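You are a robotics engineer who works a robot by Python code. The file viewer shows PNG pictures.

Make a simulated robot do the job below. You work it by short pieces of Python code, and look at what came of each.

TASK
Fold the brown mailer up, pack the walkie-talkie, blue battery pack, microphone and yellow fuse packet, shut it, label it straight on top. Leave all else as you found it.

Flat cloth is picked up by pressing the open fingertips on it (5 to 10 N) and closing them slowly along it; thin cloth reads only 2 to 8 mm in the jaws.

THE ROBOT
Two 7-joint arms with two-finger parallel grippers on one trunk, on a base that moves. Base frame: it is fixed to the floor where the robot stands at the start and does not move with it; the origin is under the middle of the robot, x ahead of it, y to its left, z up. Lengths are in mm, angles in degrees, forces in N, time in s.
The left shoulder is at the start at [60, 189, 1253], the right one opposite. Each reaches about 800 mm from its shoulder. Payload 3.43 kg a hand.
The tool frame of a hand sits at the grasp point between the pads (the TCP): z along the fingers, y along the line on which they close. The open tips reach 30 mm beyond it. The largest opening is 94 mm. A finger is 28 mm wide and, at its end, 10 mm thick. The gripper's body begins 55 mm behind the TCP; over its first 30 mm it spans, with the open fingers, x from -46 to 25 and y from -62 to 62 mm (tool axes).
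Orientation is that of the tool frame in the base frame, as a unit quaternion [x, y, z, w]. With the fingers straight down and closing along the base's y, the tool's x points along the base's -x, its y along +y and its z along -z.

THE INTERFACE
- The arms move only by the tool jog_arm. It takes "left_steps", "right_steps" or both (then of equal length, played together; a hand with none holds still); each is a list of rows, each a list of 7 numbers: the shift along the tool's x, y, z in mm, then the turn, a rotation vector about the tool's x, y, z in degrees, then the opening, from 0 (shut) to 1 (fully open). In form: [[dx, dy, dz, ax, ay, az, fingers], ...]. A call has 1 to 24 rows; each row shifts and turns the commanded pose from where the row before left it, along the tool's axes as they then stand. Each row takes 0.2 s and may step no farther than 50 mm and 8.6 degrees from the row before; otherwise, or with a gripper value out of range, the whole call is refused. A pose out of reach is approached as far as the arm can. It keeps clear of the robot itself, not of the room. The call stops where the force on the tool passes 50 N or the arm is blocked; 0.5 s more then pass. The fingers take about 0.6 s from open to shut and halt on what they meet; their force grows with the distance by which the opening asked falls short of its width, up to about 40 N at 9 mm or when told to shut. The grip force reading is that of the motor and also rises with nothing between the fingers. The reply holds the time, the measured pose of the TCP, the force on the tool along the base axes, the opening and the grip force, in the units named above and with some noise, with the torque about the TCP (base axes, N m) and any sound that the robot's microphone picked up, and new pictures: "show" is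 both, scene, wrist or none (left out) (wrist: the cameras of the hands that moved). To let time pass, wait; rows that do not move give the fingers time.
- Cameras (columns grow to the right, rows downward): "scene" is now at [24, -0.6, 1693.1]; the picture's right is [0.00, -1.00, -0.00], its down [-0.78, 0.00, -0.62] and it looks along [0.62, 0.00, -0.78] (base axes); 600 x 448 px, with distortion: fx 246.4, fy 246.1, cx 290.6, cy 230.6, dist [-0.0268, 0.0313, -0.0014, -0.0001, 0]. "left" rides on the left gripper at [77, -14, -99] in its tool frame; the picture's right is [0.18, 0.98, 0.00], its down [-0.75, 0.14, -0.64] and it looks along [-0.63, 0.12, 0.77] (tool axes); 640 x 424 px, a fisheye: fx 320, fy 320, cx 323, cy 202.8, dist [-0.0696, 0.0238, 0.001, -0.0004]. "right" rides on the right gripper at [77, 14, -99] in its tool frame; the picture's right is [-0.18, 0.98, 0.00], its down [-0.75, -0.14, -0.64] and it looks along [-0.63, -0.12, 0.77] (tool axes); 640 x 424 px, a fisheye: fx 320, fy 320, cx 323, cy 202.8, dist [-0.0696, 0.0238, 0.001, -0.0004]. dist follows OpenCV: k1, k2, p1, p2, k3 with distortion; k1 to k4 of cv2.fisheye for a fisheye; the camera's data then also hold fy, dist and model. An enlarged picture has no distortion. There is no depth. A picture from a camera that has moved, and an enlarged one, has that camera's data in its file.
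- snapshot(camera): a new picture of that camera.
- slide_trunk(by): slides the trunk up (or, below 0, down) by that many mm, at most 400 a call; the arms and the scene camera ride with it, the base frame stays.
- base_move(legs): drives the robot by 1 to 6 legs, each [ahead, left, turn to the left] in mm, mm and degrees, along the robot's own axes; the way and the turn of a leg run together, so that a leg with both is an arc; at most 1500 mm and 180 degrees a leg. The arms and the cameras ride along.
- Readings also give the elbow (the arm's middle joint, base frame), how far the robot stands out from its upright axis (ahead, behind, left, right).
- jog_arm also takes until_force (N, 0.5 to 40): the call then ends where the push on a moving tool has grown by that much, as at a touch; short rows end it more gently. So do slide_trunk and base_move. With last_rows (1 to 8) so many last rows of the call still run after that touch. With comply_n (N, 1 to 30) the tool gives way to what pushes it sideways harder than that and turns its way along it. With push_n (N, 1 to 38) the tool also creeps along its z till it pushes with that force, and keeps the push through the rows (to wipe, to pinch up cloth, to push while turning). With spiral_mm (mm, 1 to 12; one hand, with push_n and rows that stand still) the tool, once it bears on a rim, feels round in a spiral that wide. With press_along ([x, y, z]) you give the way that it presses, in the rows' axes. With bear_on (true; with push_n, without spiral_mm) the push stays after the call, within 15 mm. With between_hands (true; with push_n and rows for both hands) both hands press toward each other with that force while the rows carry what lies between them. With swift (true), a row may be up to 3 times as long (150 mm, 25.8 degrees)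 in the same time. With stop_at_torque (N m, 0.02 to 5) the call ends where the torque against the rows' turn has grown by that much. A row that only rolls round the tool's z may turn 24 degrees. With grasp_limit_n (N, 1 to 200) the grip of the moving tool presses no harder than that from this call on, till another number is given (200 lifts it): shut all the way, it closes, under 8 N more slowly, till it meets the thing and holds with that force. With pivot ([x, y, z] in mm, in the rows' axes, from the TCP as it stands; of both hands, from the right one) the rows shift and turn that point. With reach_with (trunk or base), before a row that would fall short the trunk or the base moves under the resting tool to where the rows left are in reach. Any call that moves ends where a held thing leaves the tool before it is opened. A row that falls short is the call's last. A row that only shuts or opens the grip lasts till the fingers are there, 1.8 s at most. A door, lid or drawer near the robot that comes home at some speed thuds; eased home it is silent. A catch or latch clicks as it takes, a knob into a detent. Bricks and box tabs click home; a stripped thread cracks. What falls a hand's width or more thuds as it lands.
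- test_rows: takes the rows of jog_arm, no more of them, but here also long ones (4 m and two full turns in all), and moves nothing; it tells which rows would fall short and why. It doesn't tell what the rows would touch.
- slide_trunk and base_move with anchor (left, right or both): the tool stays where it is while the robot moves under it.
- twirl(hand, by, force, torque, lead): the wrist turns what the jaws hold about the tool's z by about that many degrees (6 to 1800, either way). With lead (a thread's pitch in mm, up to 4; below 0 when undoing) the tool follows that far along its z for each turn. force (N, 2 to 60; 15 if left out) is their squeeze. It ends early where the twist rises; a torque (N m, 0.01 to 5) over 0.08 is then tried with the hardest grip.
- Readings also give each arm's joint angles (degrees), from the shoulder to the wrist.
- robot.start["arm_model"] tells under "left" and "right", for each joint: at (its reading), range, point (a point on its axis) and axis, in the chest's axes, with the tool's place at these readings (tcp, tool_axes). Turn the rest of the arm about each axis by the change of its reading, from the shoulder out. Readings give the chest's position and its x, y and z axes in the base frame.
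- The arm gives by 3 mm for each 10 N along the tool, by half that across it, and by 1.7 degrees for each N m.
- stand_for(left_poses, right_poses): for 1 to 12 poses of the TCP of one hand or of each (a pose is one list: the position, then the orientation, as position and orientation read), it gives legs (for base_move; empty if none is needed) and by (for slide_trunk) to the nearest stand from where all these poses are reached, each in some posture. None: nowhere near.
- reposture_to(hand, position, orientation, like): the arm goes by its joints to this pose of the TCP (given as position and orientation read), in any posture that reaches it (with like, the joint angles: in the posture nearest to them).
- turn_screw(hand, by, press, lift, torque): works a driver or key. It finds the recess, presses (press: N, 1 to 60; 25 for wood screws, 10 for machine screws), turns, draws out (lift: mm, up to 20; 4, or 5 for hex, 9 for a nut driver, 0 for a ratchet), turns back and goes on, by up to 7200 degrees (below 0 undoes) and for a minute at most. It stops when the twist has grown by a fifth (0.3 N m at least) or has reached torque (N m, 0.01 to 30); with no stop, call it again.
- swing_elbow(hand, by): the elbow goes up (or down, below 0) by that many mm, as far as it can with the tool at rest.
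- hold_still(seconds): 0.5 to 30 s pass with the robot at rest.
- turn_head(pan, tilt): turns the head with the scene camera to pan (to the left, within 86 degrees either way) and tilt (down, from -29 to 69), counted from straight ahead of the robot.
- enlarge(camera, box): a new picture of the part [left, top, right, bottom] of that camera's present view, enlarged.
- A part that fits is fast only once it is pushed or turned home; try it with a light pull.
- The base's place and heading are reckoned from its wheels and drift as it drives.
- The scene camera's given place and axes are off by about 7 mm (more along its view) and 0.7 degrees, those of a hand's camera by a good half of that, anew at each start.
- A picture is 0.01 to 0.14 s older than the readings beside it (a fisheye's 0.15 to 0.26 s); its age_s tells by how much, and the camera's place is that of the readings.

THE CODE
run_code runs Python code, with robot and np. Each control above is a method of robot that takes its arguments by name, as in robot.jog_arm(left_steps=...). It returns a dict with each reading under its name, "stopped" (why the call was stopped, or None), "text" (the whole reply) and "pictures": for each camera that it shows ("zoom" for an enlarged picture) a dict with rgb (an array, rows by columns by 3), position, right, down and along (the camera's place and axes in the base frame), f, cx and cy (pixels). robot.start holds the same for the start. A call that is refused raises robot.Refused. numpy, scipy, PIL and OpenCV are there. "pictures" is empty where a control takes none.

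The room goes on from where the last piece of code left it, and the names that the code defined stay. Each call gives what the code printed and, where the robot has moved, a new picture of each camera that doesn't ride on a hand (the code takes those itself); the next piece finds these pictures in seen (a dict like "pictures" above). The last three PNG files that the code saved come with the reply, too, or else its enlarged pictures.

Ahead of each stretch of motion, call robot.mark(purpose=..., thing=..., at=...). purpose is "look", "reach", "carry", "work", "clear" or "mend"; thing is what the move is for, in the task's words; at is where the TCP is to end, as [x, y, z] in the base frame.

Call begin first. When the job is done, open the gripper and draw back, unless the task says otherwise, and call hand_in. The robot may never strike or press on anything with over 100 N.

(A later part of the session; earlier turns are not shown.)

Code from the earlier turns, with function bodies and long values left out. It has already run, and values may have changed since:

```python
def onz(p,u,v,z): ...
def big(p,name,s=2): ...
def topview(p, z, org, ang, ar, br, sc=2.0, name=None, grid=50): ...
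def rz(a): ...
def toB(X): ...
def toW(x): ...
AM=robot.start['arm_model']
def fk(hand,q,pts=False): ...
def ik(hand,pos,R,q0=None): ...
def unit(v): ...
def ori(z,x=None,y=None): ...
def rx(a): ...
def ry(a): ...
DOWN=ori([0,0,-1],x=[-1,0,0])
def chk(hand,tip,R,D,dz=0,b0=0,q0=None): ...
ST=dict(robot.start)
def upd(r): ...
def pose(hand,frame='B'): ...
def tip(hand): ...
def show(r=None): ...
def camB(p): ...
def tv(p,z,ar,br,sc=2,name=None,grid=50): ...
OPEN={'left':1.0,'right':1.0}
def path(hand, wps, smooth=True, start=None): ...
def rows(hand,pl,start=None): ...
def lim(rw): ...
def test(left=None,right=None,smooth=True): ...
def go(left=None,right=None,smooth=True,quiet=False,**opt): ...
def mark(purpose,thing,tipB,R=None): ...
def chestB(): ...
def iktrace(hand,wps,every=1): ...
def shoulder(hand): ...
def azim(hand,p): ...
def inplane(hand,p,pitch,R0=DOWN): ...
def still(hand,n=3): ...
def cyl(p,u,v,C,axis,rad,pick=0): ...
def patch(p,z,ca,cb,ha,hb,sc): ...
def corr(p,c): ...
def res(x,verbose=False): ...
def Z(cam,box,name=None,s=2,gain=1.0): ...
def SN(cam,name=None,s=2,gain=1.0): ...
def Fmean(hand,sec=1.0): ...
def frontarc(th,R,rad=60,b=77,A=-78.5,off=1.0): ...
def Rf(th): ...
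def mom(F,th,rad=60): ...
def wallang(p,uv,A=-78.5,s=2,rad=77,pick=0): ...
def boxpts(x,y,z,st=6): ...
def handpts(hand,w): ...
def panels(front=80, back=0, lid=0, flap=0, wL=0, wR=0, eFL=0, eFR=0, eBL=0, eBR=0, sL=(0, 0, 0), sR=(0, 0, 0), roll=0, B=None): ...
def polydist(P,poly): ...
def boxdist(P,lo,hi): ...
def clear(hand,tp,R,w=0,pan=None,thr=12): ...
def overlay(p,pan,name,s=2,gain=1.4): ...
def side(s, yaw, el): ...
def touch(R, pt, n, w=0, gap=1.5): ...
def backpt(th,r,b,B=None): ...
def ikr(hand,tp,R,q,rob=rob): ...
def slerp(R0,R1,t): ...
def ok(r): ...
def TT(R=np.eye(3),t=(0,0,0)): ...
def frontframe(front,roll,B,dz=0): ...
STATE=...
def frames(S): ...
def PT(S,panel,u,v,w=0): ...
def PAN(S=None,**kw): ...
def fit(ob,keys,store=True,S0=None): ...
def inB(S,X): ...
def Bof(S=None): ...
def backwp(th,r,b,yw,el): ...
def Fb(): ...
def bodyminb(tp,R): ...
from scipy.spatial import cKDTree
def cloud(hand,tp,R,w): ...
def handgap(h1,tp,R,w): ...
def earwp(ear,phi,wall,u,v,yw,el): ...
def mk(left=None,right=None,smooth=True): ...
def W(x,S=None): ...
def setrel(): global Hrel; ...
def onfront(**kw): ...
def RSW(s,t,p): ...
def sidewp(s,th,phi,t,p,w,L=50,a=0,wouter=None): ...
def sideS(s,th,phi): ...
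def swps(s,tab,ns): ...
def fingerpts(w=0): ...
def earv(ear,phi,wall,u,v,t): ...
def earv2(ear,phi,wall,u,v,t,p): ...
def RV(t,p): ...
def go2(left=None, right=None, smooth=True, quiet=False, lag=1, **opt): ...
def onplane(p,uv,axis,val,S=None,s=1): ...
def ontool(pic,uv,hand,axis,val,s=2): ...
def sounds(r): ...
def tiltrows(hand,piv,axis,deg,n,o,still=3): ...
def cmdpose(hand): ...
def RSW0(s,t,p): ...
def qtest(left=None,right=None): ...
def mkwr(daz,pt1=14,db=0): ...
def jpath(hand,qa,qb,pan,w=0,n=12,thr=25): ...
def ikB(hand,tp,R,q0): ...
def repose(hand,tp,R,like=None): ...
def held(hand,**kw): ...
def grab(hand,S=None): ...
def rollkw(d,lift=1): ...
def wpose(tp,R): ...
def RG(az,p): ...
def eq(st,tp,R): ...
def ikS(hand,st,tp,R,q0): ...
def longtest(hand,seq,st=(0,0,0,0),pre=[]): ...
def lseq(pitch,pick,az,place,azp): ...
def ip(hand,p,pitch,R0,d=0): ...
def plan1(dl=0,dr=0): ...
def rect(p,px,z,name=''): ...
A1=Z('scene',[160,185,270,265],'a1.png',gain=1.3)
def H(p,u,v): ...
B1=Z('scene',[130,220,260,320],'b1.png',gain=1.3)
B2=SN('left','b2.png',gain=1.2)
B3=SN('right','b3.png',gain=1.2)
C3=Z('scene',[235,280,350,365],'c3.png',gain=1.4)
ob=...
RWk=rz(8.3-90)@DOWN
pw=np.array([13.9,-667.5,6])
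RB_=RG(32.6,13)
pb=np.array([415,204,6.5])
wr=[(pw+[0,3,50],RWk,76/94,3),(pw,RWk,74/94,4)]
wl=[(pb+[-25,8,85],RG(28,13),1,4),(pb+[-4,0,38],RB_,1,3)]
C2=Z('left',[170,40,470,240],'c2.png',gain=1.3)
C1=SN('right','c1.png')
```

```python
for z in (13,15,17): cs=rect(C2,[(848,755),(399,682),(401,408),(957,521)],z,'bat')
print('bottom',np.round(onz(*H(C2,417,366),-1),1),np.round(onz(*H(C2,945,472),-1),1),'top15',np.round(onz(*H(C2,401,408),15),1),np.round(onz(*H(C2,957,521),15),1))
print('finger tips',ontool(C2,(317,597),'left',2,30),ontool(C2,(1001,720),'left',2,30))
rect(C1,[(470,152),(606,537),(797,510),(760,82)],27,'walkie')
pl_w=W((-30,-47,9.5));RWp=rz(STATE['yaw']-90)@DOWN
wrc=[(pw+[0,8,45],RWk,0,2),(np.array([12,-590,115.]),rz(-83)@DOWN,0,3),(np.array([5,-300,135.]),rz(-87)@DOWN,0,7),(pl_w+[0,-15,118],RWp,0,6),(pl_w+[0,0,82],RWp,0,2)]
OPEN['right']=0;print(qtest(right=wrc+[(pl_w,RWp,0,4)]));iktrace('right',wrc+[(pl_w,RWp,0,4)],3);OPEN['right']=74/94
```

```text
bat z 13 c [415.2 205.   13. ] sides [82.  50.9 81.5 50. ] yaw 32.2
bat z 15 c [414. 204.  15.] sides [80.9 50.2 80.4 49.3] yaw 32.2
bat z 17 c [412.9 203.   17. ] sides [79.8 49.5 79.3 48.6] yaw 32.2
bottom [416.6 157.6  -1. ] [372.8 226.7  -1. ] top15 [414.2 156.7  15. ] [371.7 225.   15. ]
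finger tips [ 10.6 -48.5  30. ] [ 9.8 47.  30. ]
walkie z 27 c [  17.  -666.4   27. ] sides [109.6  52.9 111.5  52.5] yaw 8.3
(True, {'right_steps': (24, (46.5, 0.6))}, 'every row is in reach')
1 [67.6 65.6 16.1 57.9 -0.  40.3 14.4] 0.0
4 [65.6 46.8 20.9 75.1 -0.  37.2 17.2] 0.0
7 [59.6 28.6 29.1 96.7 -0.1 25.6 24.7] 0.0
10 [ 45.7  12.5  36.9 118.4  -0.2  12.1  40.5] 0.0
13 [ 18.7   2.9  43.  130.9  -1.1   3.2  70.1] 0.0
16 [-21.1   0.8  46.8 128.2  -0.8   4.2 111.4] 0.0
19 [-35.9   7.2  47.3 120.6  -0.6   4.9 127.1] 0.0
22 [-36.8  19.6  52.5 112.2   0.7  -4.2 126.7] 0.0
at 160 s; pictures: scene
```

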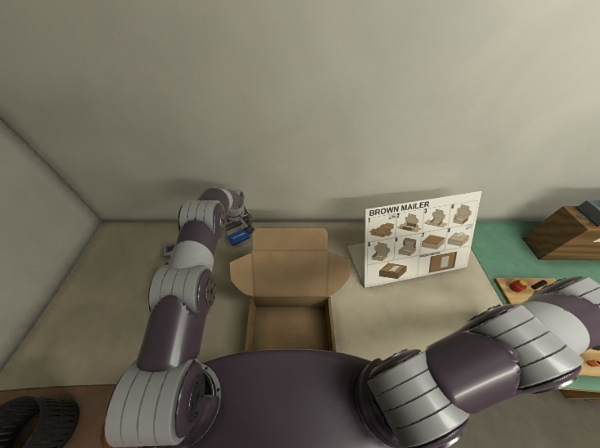

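```python
pb=np.array([414.5,204,5.5]);RB_=RG(32.3,13)
wl=[(pb,RB_,1,4),(None,None,1,1),(None,None,0,1),(None,None,0,3)]
wr=[(pw+[1.5,0,0],RWk,0,1),(None,None,0,8)]
mark('reach','blue battery pack',pb,RB_)
r=go(left=wl,right=wr,grasp_limit_n=25)
```

```text
left_mean force : [-0.14, -0.34, 0.26]
right_mean force : [-0.45, 0.74, 0.94]
left joints allow a turn about the tool's z of : [210.0, -130.0]
right joints allow a turn about the tool's z of : [150.0, -180.0]
left tip [414.8 203.7   7.2] z [0.19, 0.12, -0.98] F [-0.3 -0.4  0.5] T [0.05, 0.01, 0.04] w 83.6 23.0 q [-1.0, 89.0, -6.0, 47.0, -10.0, 40.0, 40.0]
right tip [  14.7 -668.4    6.4] z [-0.0, 0.0, -1.0] F [ 0.4 -0.   0.1] T [-0.06, -0.07, -0.01] w 55.7 22.3 q [68.0, 70.0, 15.0, 55.0, 0.0, 40.0, 14.0]
t 162.1
at 162 s; pictures: scene
```

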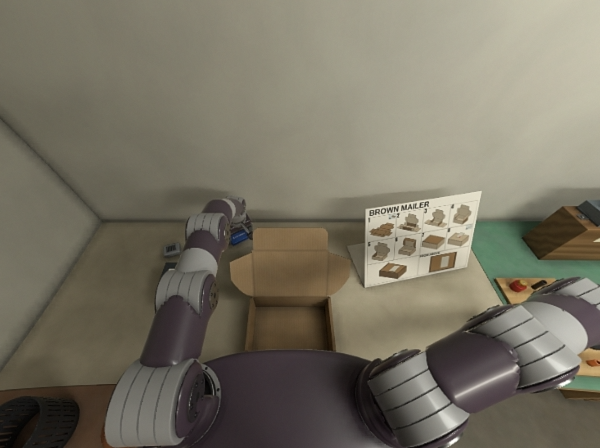

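```python
wl=[(pb+[-6,6,45],RB_,0,3),(np.array([350,265,120.]),RG(26,13),0,5),(np.array([190,292,135.]),RG(14,13),0,12)]
print(qtest(wl,wrc))
for p,R,o in path('left',wl)[::2]: print(np.round(p+30*R[:,2]),clear('left',p+30*R[:,2],R,84,PAN(),thr=35))
if qtest(wl,wrc)[0]:
    mark('carry','walkie-talkie',pl_w,RWp)
    r=go(left=wl,right=wrc)
    C1=SN('right');overlay(C1,PAN(),'c1.png');C3=SN('left','c3.png')
```

```text
(True, {'left_steps': (20, (25.9, 1.3)), 'right_steps': (20, (46.5, 0.6))}, 'every row is in reach')
[414. 205.  22.] {'tip/table': 20}
[408. 210.  50.] {}
[391. 230.  84.] {}
[363. 257. 113.] {}
[338. 269. 122.] {}
[312. 276. 127.] {}
[286. 282. 130.] {}
[260. 287. 133.] {}
[232. 290. 134.] {}
[204. 292. 135.] {}
left joints allow a turn about the tool's z of : [170.0, -190.0]
right joints allow a turn about the tool's z of : [200.0, -50.0]
left tip [189.  291.2 134.7] z [0.21, 0.06, -0.98] F [ 0.7 -0.3 -0.9] T [0.01, 0.01, 0.03] w 83.6 22.5 q [16.0, 32.0, 13.0, 118.0, 4.0, 4.0, -6.0]
right tip [  3.  -56.1  89.4] z [0.0, -0.01, -1.0] F [-0.2  0.6 -1.8] T [-0.02, 0.01, 0.01] w 55.7 21.9 q [-37.0, 7.0, 56.0, 113.0, -5.0, 4.0, 132.0]
t 167.3
at 167 s; pictures: scene, c1.png, c3.png
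```

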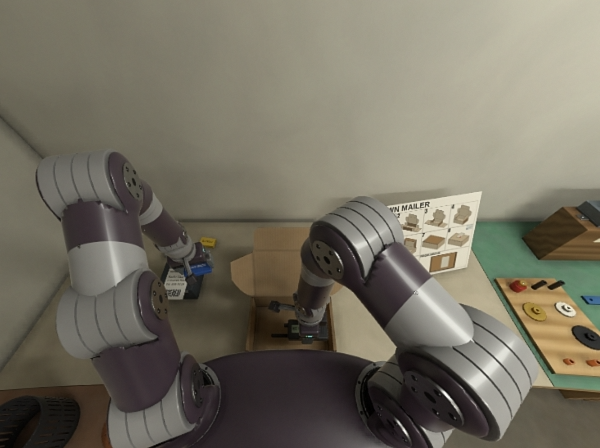

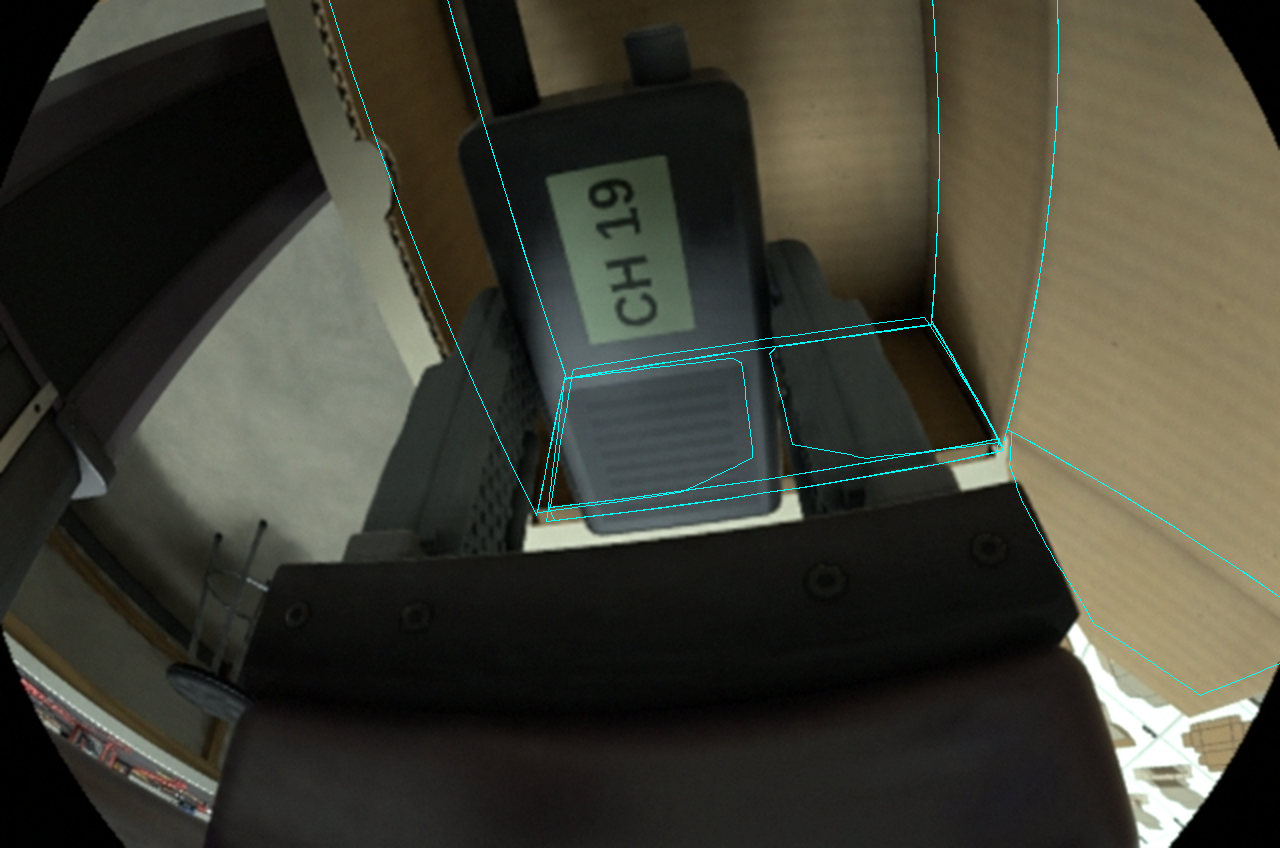

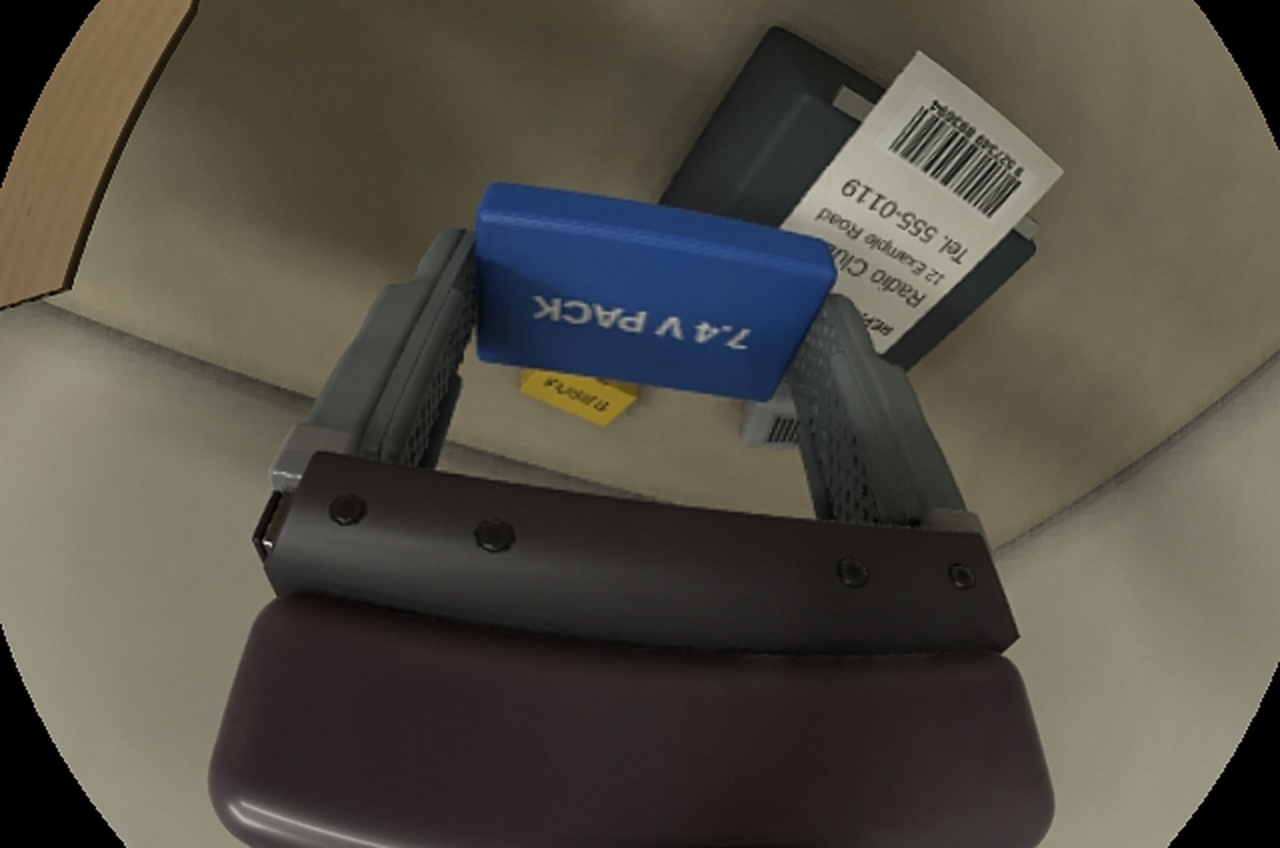

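```python
mark('carry','walkie-talkie',pl_w,RWp)
r=go(right=[(pl_w+[0,0,8],RWp,0,4)],quiet=True)
r=go(right=[(pl_w+[0,0,-4],RWp,0,4)],until_force=3)
C1=SN('right');overlay(C1,PAN(),'c1.png')
```

```text
STOPPED: stopped in row 4 (right hand): the force on the tool changed by as much as was asked; the commanded pose now lies on the row's line, as far along as the tool got
right joints allow a turn about the tool's z of : [210.0, -360.0]
stopped in row 4 (right hand) : the force on the tool changed by as much as was asked; the commanded pose now lies on the row's line, as far along as the tool got
left tip [188.8 291.  134.4] z [0.21, 0.06, -0.98] F [ 0.2 -0.2 -1.6] T [-0.01, 0.01, 0.01] w 83.6 23.1 q [16.0, 32.0, 13.0, 118.0, 4.0, 4.0, -6.0]
right tip [  2.1 -57.7   8.4] z [0.0, 0.0, -1.0] F [1.1 0.8 0.5] T [0.1, 0.02, -0.03] w 55.7 22.0 q [-37.0, 11.0, 79.0, 90.0, -10.0, 0.0, 137.0]
t 170.1
at 170 s; pictures: scene, c1.png
```

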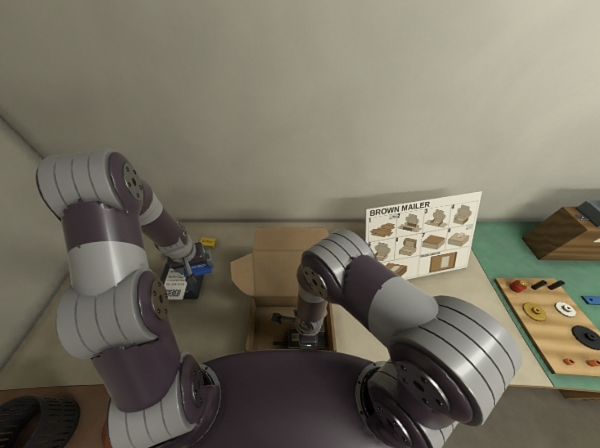

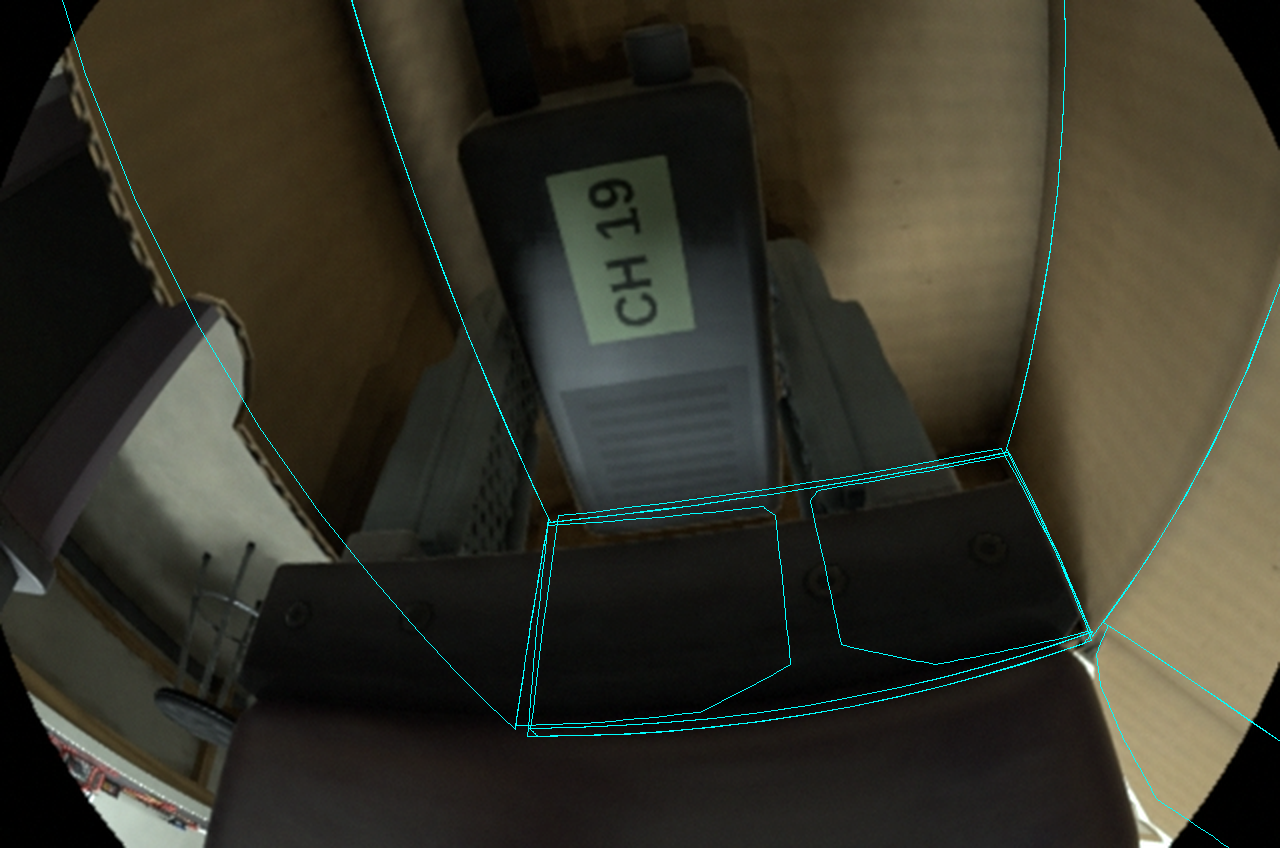

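```python
def Rlid(s,M,beta,gamma=0,cam=-1):
    u,n=M[:3,0],M[:3,2];v=s*M[:3,1]
    zi=-v*np.cos(np.radians(gamma))-n*np.sin(np.radians(gamma))
    z=zi*np.cos(np.radians(beta))-u*np.sin(np.radians(beta))
    x=cam*u;x=unit(x-z*(x@z));return np.c_[x,np.cross(z,x),z]
def lidpt(M,s,u,v,w=0): return (M@np.array([u,s*v,w,1.]))[:3]
qs={'right':[20,70,5,80,-135,-85,110],'left':[20,70,5,80,-135,-85,110]}
print(AM['left']['range'],AM['right']['range'])
for back in (60,110):
  st=(-back,0,0,0)
  print('back',back)
  for lid in (-38,-15):
    F=frames(dict(STATE,lid=lid))
    for cam in (-1,1):
      for beta in (0,30):
        R=Rlid(-1,F['lid'],beta,0,cam);tp=lidpt(F['lid'],-1,100,160);q,e=ikS('right',st,tp,R,[20,70,5,80,-135,-85,110 if cam<0 else -60]);print('  wing',lid,cam,beta,np.round(tp),np.round(q),round(e,1))
    for fl in (0,60,115):
        M=frames(dict(STATE,lid=lid,flap=fl))['flap']
        for cam,j7 in ((-1,110),(1,-60)):
            R=Rlid(-1,M,0,0,cam);tp=lidpt(M,-1,38,88);q,e=ikS('right',st,tp,R,[20,70,5,80,-135,-85,j7]);print('  flap',lid,fl,cam,np.round(tp),np.round(q),round(e,1))
```

```text
[[-129.0, 129.0], [-18.0, 155.0], [-26.0, 95.0], [2.0, 147.0], [-164.0, 164.0], [-115.0, 55.0], [-172.0, 172.0]] [[-129.0, 129.0], [-18.0, 155.0], [-26.0, 95.0], [2.0, 147.0], [-164.0, 164.0], [-115.0, 55.0], [-172.0, 172.0]]
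back 60
  wing -38 -1 0 [ 175. -173.  156.] [  28.   83.    5.   66. -114. -102.   62.] 0.0
  wing -38 -1 30 [ 175. -173.  156.] [  21.   78.   -1.   62. -135.  -96.   72.] 0.0
  wing -38 1 0 [ 175. -173.  156.] [  28.   83.    6.   65. -114. -102. -118.] 0.0
  wing -38 1 30 [ 175. -173.  156.] [  21.   78.   -1.   62. -135.  -96. -108.] 0.0
  flap -38 0 -1 [ 236. -102.  234.] [  17.   75.    3.   68. -103. -100.   71.] 0.0
  flap -38 0 1 [ 236. -102.  234.] [  17.   75.    3.   68. -103. -100. -108.] 0.0
  flap -38 60 -1 [ 199. -101.  239.] [  18.   65.   13.   75. -106.  -98.    4.] 0.0
  flap -38 60 1 [ 199. -101.  239.] [  18.   54.   39.   54. -105. -100. -170.] 0.0
  flap -38 115 -1 [ 176. -101.  213.] [  19.   62.   24.   71. -107.  -98.  -55.] 0.0
  flap -38 115 1 [ 176. -101.  213.] [  17.  125.  -24.    4.  -93. -113. -170.] 114.9
  wing -15 -1 0 [ 139. -172.  174.] [  30.   74.   12.   75. -118. -100.   32.] 0.0
  wing -15 -1 30 [ 139. -172.  174.] [  24.   58.    9.   86. -131.  -78.   41.] 0.0
  wing -15 1 0 [ 139. -172.  174.] [  30.   73.   13.   75. -118. -100. -148.] 0.0
  wing -15 1 30 [ 139. -172.  174.] [  24.   57.   10.   85. -131.  -78. -139.] 0.0
  flap -15 0 -1 [ 166. -101.  269.] [  20.   57.   12.   88. -107.  -98.   37.] 0.0
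  flap -15 0 1 [ 166. -101.  269.] [  20.   57.   13.   88. -107.  -98. -143.] 0.0
  flap -15 60 -1 [ 129. -101.  260.] [  21.   50.   24.   89. -110.  -96.  -29.] 0.0
  flap -15 60 1 [ 129. -101.  260.] [  20.   31.   93.    4. -104. -107. -170.] 40.8
  flap -15 115 -1 [ 118. -101.  226.] [ 28.  82.  16. 145. -88. -89. 170.] 287.9
  flap -15 115 1 [ 118. -101.  226.] [  22.   65.    3.  101. -111.  -94.   89.] 0.0
back 110
  wing -38 -1 0 [ 175. -173.  156.] [  25.   94.   -2.   50. -109. -105.   74.] 0.0
  wing -38 -1 30 [ 175. -173.  156.] [  19.   95.   -9.   36. -131. -107.   87.] 0.0
  wing -38 1 0 [ 175. -173.  156.] [  25.   93.   -2.   50. -109. -105. -106.] 0.0
  wing -38 1 30 [ 175. -173.  156.] [  19.   95.   -9.   36. -131. -107.  -93.] 0.0
  flap -38 0 -1 [ 236. -102.  234.] [  15.   87.   -5.   49. -100. -101.   85.] 0.0
  flap -38 0 1 [ 236. -102.  234.] [  15.   87.   -4.   49. -100. -101.  -95.] 0.0
  flap -38 60 -1 [ 199. -101.  239.] [  17.   75.    5.   62. -102. -100.   15.] 0.0
  flap -38 60 1 [ 199. -101.  239.] [  17.   74.    6.   62. -102. -100. -165.] 0.0
  flap -38 115 -1 [ 176. -101.  213.] [  17.   71.   16.   60. -104.  -99.  -45.] 0.0
  flap -38 115 1 [ 176. -101.  213.] [  16.  123.  -24.    4.  -93. -111. -170.] 80.5
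  wing -15 -1 0 [ 139. -172.  174.] [  27.   81.    5.   64. -113. -103.   42.] 0.0
  wing -15 -1 30 [ 139. -172.  174.] [  22.   66.    4.   74. -130.  -83.   49.] 0.0
  wing -15 1 0 [ 139. -172.  174.] [  27.   81.    6.   64. -113. -103. -138.] 0.0
  wing -15 1 30 [ 139. -172.  174.] [  22.   66.    4.   73. -130.  -83. -131.] 0.0
  flap -15 0 -1 [ 166. -101.  269.] [  18.   65.    6.   77. -104.  -99.   46.] 0.0
  flap -15 0 1 [ 166. -101.  269.] [  18.   65.    7.   76. -104.  -99. -134.] 0.0
  flap -15 60 -1 [ 129. -101.  260.] [  19.   57.   18.   80. -107.  -98.  -21.] 0.0
  flap -15 60 1 [ 129. -101.  260.] [  19.   38.   84.    4. -101. -105. -170.] 20.0
  flap -15 115 -1 [ 118. -101.  226.] [ 26.  82.  12. 145. -86. -92. 170.] 321.5
  flap -15 115 1 [ 118. -101.  226.] [  19.   70.    0.   90. -108.  -97.   98.] 0.0
at 170 s; pictures: none, as the robot has not moved
```

```python
def tilt(az,t,R0): return rz(az)@ry(-t)@rz(-az)@R0
Fm=frames(STATE);Rpark=Rlid(-1,Fm['flap'],12,0,-1);ppark=np.array([150,-255,262.])
p0=tip('right');RWp=pose('right')[1]
def plan2(az1=36):
    wr=[(p0,RWp,62/94,1),(p0,RWp,62/94,1),(p0+[0,0,45],RWp,62/94,2),(p0+[6,0,100],tilt(az1,7,RWp),60/94,2),(np.array([45,-110,165.]),tilt(az1+12,30,rz(12)@RWp),0.5,4),(np.array([95,-190,225.]),slerp(tilt(az1+12,30,rz(12)@RWp),Rpark,0.5),0.4,7),(ppark,Rpark,0.35,7)]
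    return wr
for az1 in (30,36,45,55): print(az1,qtest(right=plan2(az1)))
wr=plan2(45);iktrace('right',wr,2)
for p,R,o in path('right',wr)[5::2]: print(np.round(p+30*R[:,2]),clear('right',p+30*R[:,2],R,o*94,PAN(),thr=25))
```

```text
30 (True, {'right_steps': (24, (28.8, 9.1))}, 'every row is in reach')
36 (True, {'right_steps': (24, (28.8, 9.2))}, 'every row is in reach')
45 (True, {'right_steps': (24, (28.8, 9.3))}, 'every row is in reach')
55 (True, {'right_steps': (24, (28.8, 9.4))}, 'every row is in reach')
1 [-36.4  11.4  78.9  89.3 -10.3   0.2 137. ] 0.0
3 [-36.4  10.4  74.3  94.9 -10.1   0.2 136.8] 0.0
5 [-35.5   5.5  59.8 113.5 -12.   -2.6 137.9] 0.0
7 [-28.8  -1.   52.2 127.2 -23.2 -11.6 139.5] 0.0
9 [ -6.4  -2.   47.6 135.6 -46.4 -25.3 134. ] 0.0
11 [ 14.7  -0.5  46.  136.3 -67.7 -35.9 123.2] 0.0
13 [ 30.8   2.7  46.2 131.9 -86.4 -45.3 110.3] 0.0
15 [  40.7    9.2   45.2  123.4 -102.5  -55.4  100.9] 0.0
17 [  44.9   17.2   43.2  112.5 -114.1  -66.3   92.9] 0.0
19 [  45.3   26.    40.1  100.5 -122.1  -77.8   84.9] 0.0
21 [  43.6   35.    35.9   88.1 -128.   -89.4   76.7] 0.0
23 [  40.9   44.2   30.7   75.4 -132.6 -100.6   67.9] 0.0
[  8. -58. 108.] {}
[ 25. -78. 141.] {}
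[  45. -110.  165.] {}
[  60. -134.  185.] {}
[  74. -157.  203.] {}
[  88. -180.  218.] {}
[ 103. -200.  231.] {}
[ 118. -220.  243.] {}
[ 134. -238.  254.] {}
[ 150. -255.  262.] {}
at 170 s; pictures: scene
```

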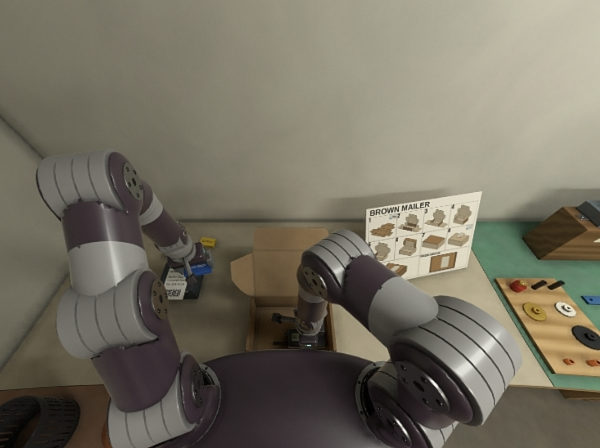

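```python
mark('clear','walkie-talkie',ppark,Rpark)
r=upd(robot.jog_arm(right_steps=[[0,0,0,0,0,0,62/94]]));OPEN['right']=62/94;show(r)
p0=tip('right');RWp=pose('right')[1];az1=45;Rm=tilt(az1+12,30,rz(12)@RWp)
wr=[(p0+[0,0,45],RWp,62/94,2),(p0+[6,0,100],tilt(az1,7,RWp),60/94,2),(np.array([45,-115,165.]),Rm,0.5,4),(np.array([95,-195,225.]),slerp(Rm,Rpark,0.5),0.4,8),(ppark,Rpark,0.35,8)]
pl_b=W((35,-53,9.5));RBp=RG(STATE['yaw'],13)
wl=[(np.array([170,288,135.]),RG(16,13),0,5),(np.array([85,245,135.]),RG(13,13),0,5),(np.array([62,120,130.]),RG(3,13),0,6),(pl_b+[0,12,108],RBp,0,6),(pl_b+[0,0,86],RBp,0,2)]
print(qtest(wl,wr));iktrace('left',wl+[(pl_b,RBp,0,4)],2)
PL=path('left',wl);PR=path('right',wr)
for (p,R,o),(p2,R2,o2) in list(zip(PL,PR))[1::2]:
    g=cKDTree(cloud('left',p+30*R[:,2],R,84)).query(cloud('right',p2+30*R2[:,2],R2,50))[0].min()
    print(np.round(p+30*R[:,2]),round(g),clear('left',p+30*R[:,2],R,84,PAN(),thr=25))
print(clear('left',pl_b,RBp,90,PAN(),thr=15))
```

```text
left_mean force : [0.24, -0.27, -0.86]
right_mean force : [0.19, 0.16, 0.05]
right joints allow a turn about the tool's z of : [210.0, -360.0]
left tip [188.9 291.1 134.3] z [0.21, 0.06, -0.98] F [ 0.   0.4 -0.2] T [0.0, -0.03, -0.02] w 83.6 22.8 q [16.0, 32.0, 13.0, 118.0, 4.0, 4.0, -6.0]
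right tip [  1.7 -56.8   9.3] z [0.0, -0.0, -1.0] F [ 0.9  0.4 -0.3] T [-0.01, -0.01, 0.01] w 61.6 0.0 q [-37.0, 11.0, 78.0, 90.0, -10.0, 0.0, 137.0]
t 170.6
(True, {'left_steps': (24, (35.2, 1.7)), 'right_steps': (24, (28.9, 8.1))}, 'every row is in reach')
1 [ 16.   32.8  12.7 118.1   1.5   3.9  -3. ] 0.0
3 [ 16.1  31.9  13.2 119.6   1.1   2.6  -2. ] 0.0
5 [ 16.2  30.5  14.  121.9   1.2   0.6  -1.6] 0.0
7 [ 16.3  28.8  13.3 129.9  -3.4  -4.9   1.8] 0.0
9 [ 14.6  24.5  16.8 137.9  -0.8 -12.2  -0.3] 0.0
11 [  9.5  22.7  18.7 141.8   1.6 -16.2   0.1] 0.0
13 [ -0.3  22.1  20.  143.9   5.9 -18.9   2.4] 0.0
15 [-13.3  22.6  20.2 143.9  12.1 -19.4   5.9] 0.0
17 [-26.6  25.   17.8 141.7  22.  -17.    7.1] 0.0
19 [-40.2  32.8   7.9 138.7  43.6 -12.5  -2.3] 0.0
21 [-48.6  42.7  -5.2 136.4  76.  -10.  -28. ] 0.0
23 [-51.3  47.   -7.3 132.9  85.  -10.1 -35. ] 0.0
25 [-51.8  48.7   0.5 126.7  68.4 -10.9 -17.6] 0.0
27 [-51.8  51.3  11.1 117.4  52.  -12.9  -0.9] 0.0
[185. 291. 135.] 175 {}
[176. 289. 135.] 180 {}
[158. 285. 135.] 218 {}
[117. 268. 135.] 268 {}
[ 85. 245. 135.] 284 {}
[ 73. 213. 134.] 285 {}
[ 65. 168. 132.] 263 {}
[ 62. 120. 130.] 236 {}
[ 63.  58. 127.] 196 {}
[ 66. -10. 124.] 152 {}
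[ 67. -51. 118.] 135 {}
[ 67. -63.  96.] 149 {'tip/rimR': 20, 'tip/inR': 20}
{'tip/table': 7, 'tip/base': 4, 'tip/inR': 11, 'finger/eBR': 9, 'finger/outR': 11, 'finger/rimR': 5, 'finger/inR': 4, 'body/rimR': 10, 'body/inR': 10}
at 171 s; pictures: scene
```

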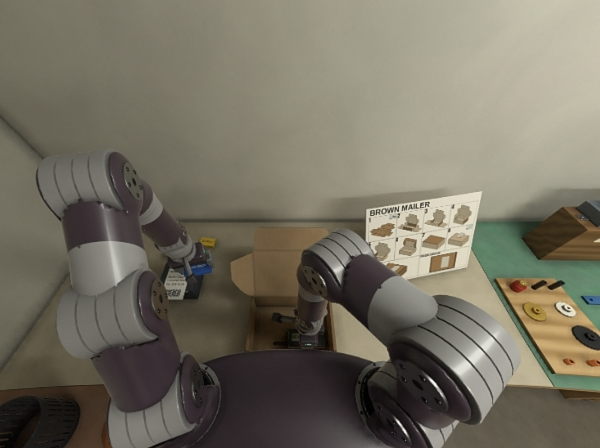

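```python
pl_b=W((35,-49,9.5))
wl=[(np.array([170,288,135.]),RG(16,13),0,5),(np.array([85,245,135.]),RG(13,13),0,5),(np.array([64,120,128.]),RG(3,13),0,6),(pl_b+[0,12,106],RBp,0,6),(pl_b+[0,0,84],RBp,0,2)]
q_=qtest(wl,wr);print(q_)
if q_[0]:
    mark('carry','blue battery pack',pl_b,RBp)
    r=go(left=wl,right=wr)
    C1=SN('left');overlay(C1,PAN(),'c1.png');print(qtest(left=[(pl_b,RBp,0,5)]))
```

```text
(True, {'left_steps': (24, (34.2, 1.7)), 'right_steps': (24, (28.9, 8.1))}, 'every row is in reach')
left joints allow a turn about the tool's z of : [150.0, -280.0]
right joints allow a turn about the tool's z of : [110.0, -240.0]
left tip [ 68.7 -59.4  95.6] z [0.22, -0.0, -0.97] F [ 0.9  0.  -1. ] T [0.0, -0.02, -0.03] w 83.6 23.0 q [-51.0, 46.0, -1.0, 130.0, 75.0, -10.0, -24.0]
right tip [ 150.3 -256.   260.9] z [-0.12, 0.98, -0.15] F [-0.7  0.7 -0.3] T [0.01, -0.02, 0.04] w 33.8 0.0 q [39.0, 50.0, 23.0, 74.0, -135.0, -105.0, 62.0]
t 176.5
(True, {'left_steps': (5, (17.2, 0.1))}, 'every row is in reach')
at 177 s; pictures: scene, c1.png
```

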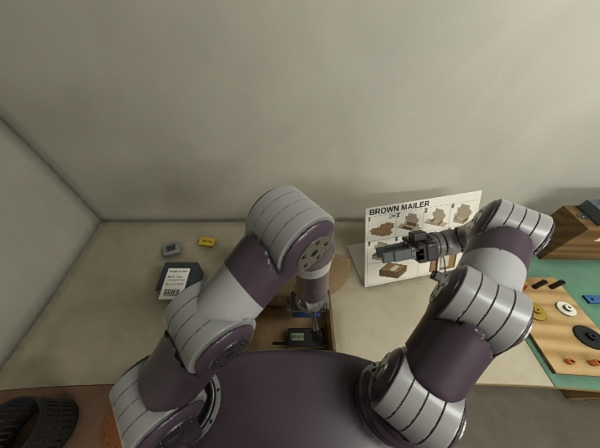

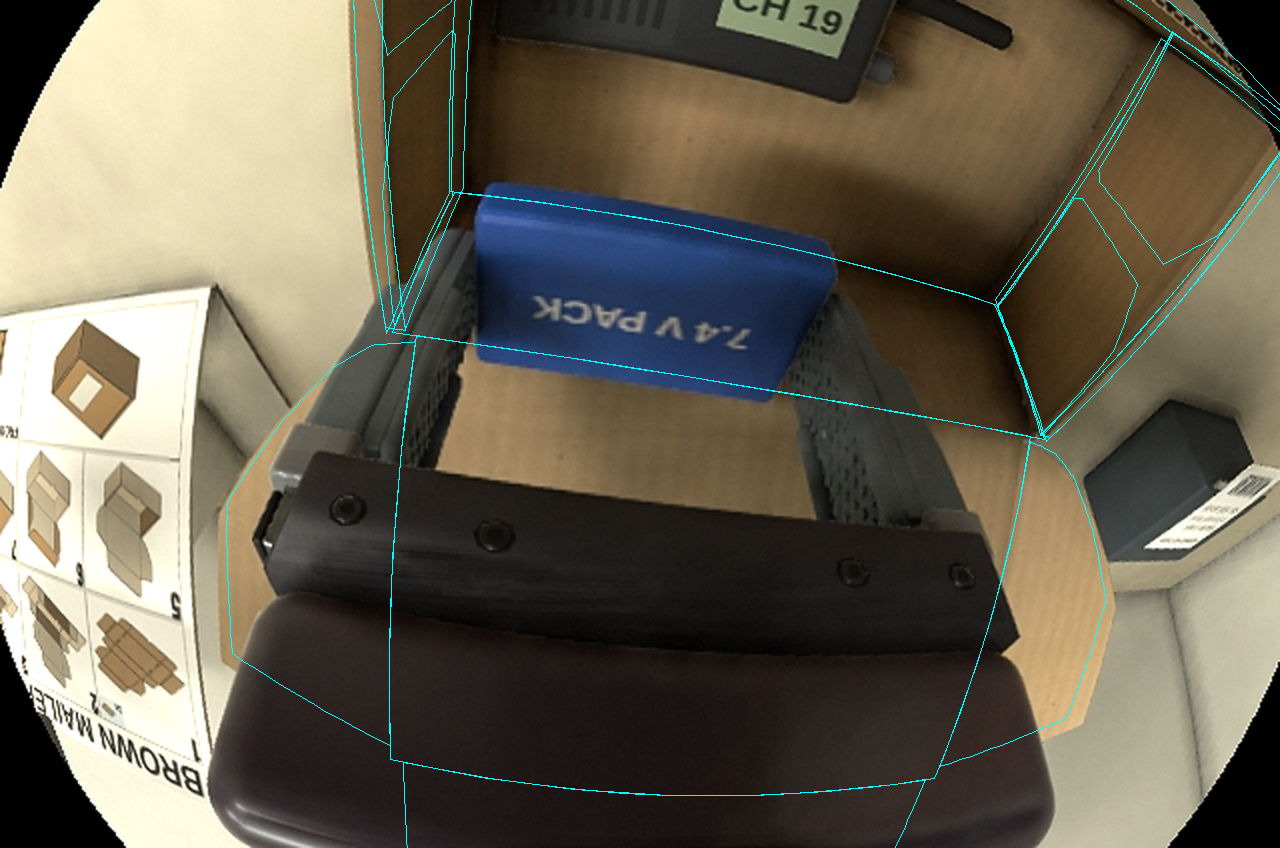

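```python
STATE.update(lid=-33)
r=go(left=[(pl_b+[0,0,8],RBp,0,4)],quiet=True)
r=go(left=[(pl_b+[0,0,-3],RBp,0,4)],until_force=3)
if tip('left')[2]<13:
    mark('clear','blue battery pack',pl_b+[0,0,110],RBp)
    r=upd(robot.jog_arm(left_steps=[[0,0,0,0,0,0,89.5/94]]));OPEN['left']=89.5/94;show(r)
M1=Z('scene',[150,225,230,270],'m1.png',gain=1.3)
big(dict(rgb=np.clip(B2['rgb'][110:200,410:500]*1.3,0,255).astype(np.uint8)),'m2.png',8)
```

```text
STOPPED: stopped in row 4 (left hand): the force on the tool changed by as much as was asked; the commanded pose now lies on the row's line, as far along as the tool got
left joints allow a turn about the tool's z of : [180.0, -270.0]
stopped in row 4 (left hand) : the force on the tool changed by as much as was asked; the commanded pose now lies on the row's line, as far along as the tool got
left tip [ 68.2 -58.5   8.9] z [0.23, -0.0, -0.97] F [ 0.1 -0.4 -0.4] T [0.01, 0.01, -0.03] w 83.6 22.8 q [-51.0, 51.0, 19.0, 112.0, 43.0, -15.0, 7.0]
right tip [ 150.3 -256.1  260.9] z [-0.12, 0.98, -0.15] F [ 0.6  0.2 -0.3] T [-0.0, -0.05, 0.0] w 33.8 0.1 q [39.0, 50.0, 23.0, 74.0, -135.0, -105.0, 62.0]
t 179.2
left_mean force : [-0.03, 0.37, 0.13]
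right_mean force : [-0.06, 0.05, -0.25]
left joints allow a turn about the tool's z of : [180.0, -270.0]
left tip [ 68.1 -58.6   9.3] z [0.23, -0.0, -0.97] F [-0.3 -0.5  0. ] T [0.01, 0.03, 0.01] w 89.2 0.0 q [-51.0, 51.0, 19.0, 112.0, 44.0, -15.0, 7.0]
right tip [ 150.3 -256.2  261. ] z [-0.12, 0.98, -0.15] F [ 0.2  0.  -0.1] T [0.01, -0.03, 0.01] w 33.8 0.0 q [39.0, 50.0, 23.0, 74.0, -135.0, -105.0, 62.0]
t 179.8
at 180 s; pictures: scene, m1.png, m2.png
```

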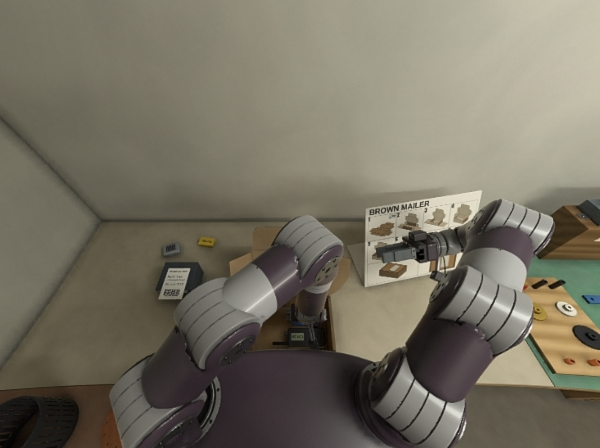

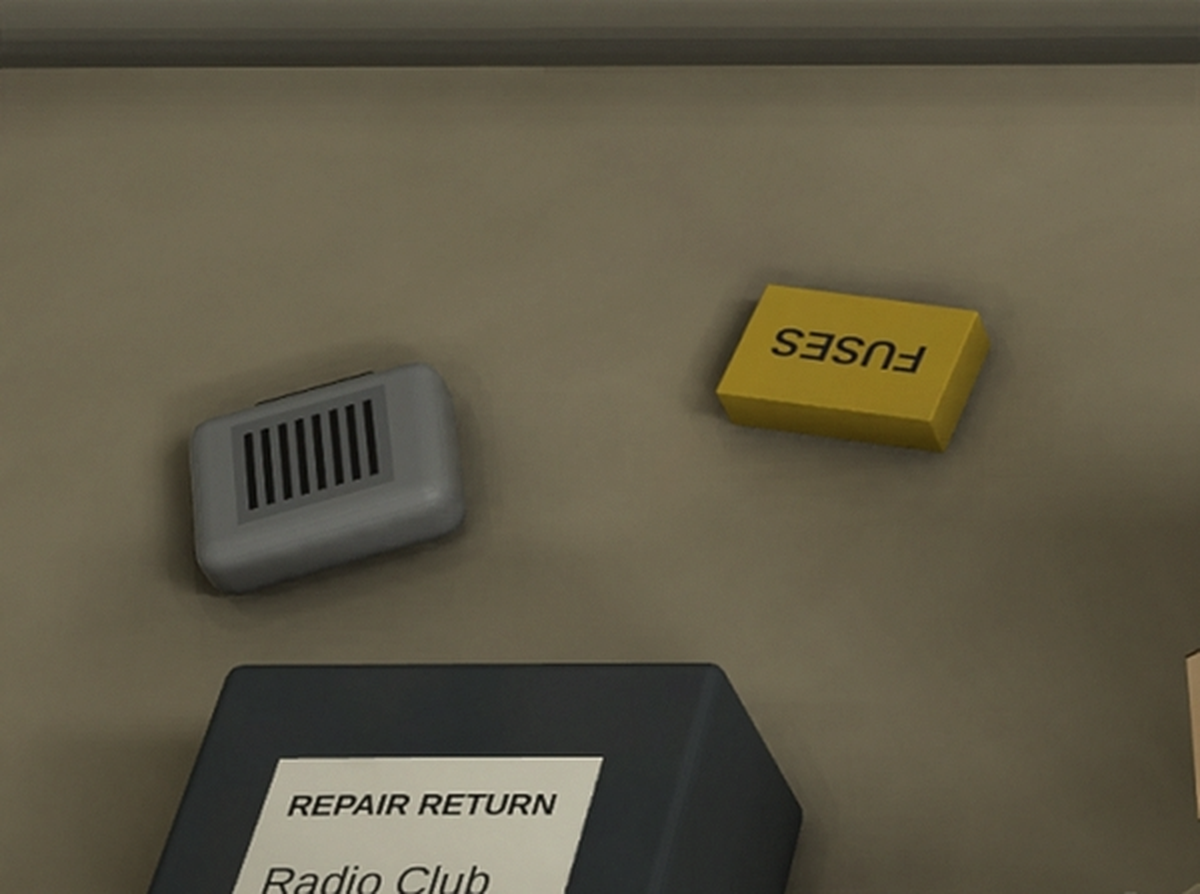

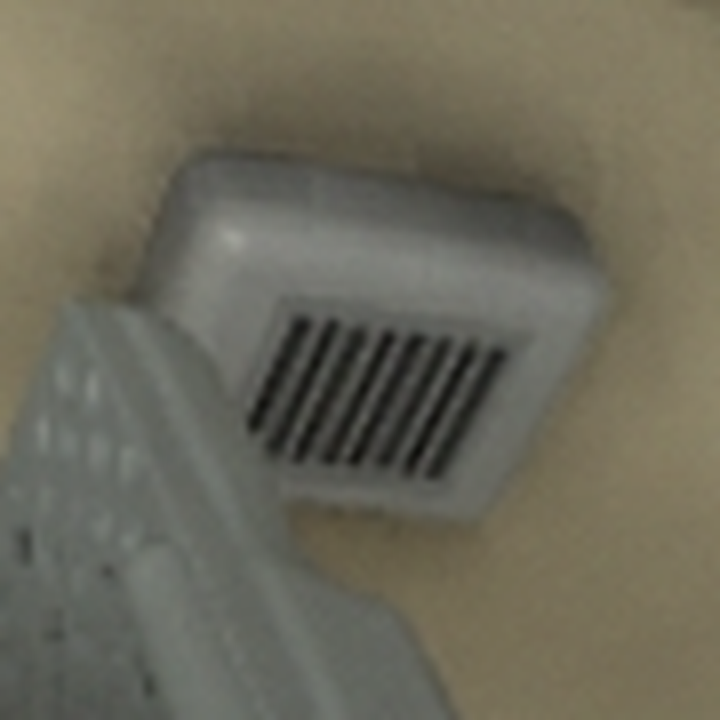

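```python
rect(M1,[(231,427),(385,384),(393,482),(239,526)],22,'grille');rect(M1,[(768,284),(977,311),(931,421),(716,393)],18,'fuses')
rect(M1,[(187,422),(445,355),(462,500),(196,572)],16,'mic')
pm=np.array([347,467,6.5]);RM_=RG(19,12)
p0=tip('left')
wl=[(p0+[0,0,45],RBp,None,2),(p0+[0,8,100],RBp,None,2),(np.array([66,110,128.]),RG(3,13),None,5),(np.array([100,262,135.]),RG(16,13),None,4),(np.array([190,345,140.]),RG(22,13),None,3),(np.array([305,440,118.]),RG(20,12),84/94,4),(pm+[-3,-1,42],RM_,84/94,4)]
q_=qtest(wl);print(q_);iktrace('left',wl+[(pm,RM_,0,2)],2)
for p,R,o in path('left',wl+[(pm,RM_,84/94,2)])[3::2]: print(np.round(p+30*R[:,2]),clear('left',p+30*R[:,2],R,o*94,PAN(),thr=25))
```

```text
grille z 22 c [347.3 462.5  22. ] sides [39.8 34.  39.  34. ] yaw 20.3
fuses z 18 c [382.8 328.2  18. ] sides [60.6 37.5 60.9 37.6] yaw -9.4
mic z 16 c [349.3 462.4  16. ] sides [67.3 51.1 67.3 51.4] yaw 19.0
(True, {'left_steps': (24, (43.7, 3.2))}, 'every row is in reach')
1 [-50.7  49.4  15.1 115.8  48.7 -13.3   1.4] 0.0
3 [-50.3  45.5   2.4 127.6  67.7 -10.6 -18.4] 0.0
5 [-47.8  40.4  -0.3 133.8  73.6  -9.9 -26.2] 0.0
7 [-37.8  23.9  22.  131.5  47.2 -11.1  -8.1] 0.0
9 [-21.   11.6  36.1 131.7  24.7 -12.4  -0.8] 0.0
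11 [ -1.1   8.6  38.5 131.   11.8 -11.1  -1.4] 0.0
13 [ 15.5  11.3  36.3 124.9   0.1  -5.5   0.3] 0.0
15 [ 22.1  20.4  29.3 112.7   7.1   4.6  -9.2] 0.0
17 [25.5 32.4 22.5 96.3  3.5 16.2 -7.3] 0.0
19 [ 27.9  48.   14.8  76.7   3.5  28.5 -10.5] 0.0
21 [ 28.7  59.8   9.7  63.2   3.3  35.6 -11.6] 0.0
23 [ 28.9  71.6   5.8  51.7   3.3  39.2 -12.2] 0.0
25 [ 28.9  80.9   3.4  43.8   3.3  40.3 -12.4] 0.0
[ 68. -51. 109.] {}
[ 67.  -6. 120.] {}
[ 66.  72. 126.] {}
[ 69. 147. 130.] {}
[ 87. 227. 133.] {}
[123. 292. 137.] {}
[190. 345. 140.] {}
[255. 400. 133.] {}
[305. 440. 118.] {}
[331. 458.  89.] {}
[344. 466.  48.] {}
[347. 467.   7.] {'tip/table': 5, 'cam/disp': 23}
at 180 s; pictures: scene
```

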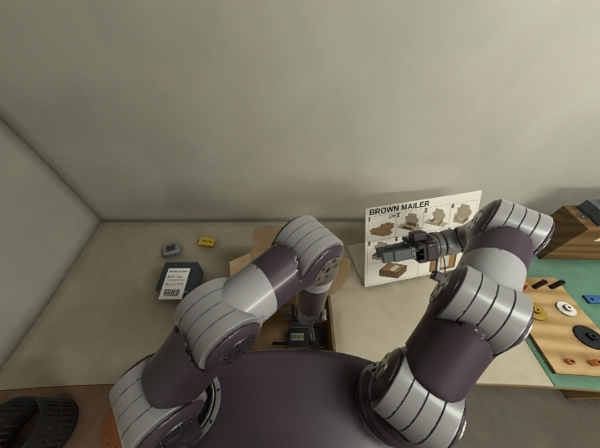

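```python
mark('reach','microphone',pm,RM_)
r=go(left=wl)
C2=Z('left',[170,40,470,240],'c2.png',gain=1.3);C3=Z('scene',[235,280,350,365],'c3.png',gain=1.6)
```

```text
left joints allow a turn about the tool's z of : [160.0, -180.0]
left tip [344.4 465.3  46.1] z [0.19, 0.07, -0.98] F [-1.   0.2  0.6] T [0.02, 0.0, 0.01] w 84.2 0.1 q [29.0, 72.0, 15.0, 40.0, 3.0, 42.0, -13.0]
right tip [ 150.2 -254.4  260.3] z [-0.12, 0.98, -0.15] F [ 0.4  0.8 -0.1] T [0.01, -0.0, -0.01] w 33.8 0.2 q [39.0, 50.0, 21.0, 75.0, -135.0, -106.0, 62.0]
t 185.7
at 186 s; pictures: scene, c2.png, c3.png
```

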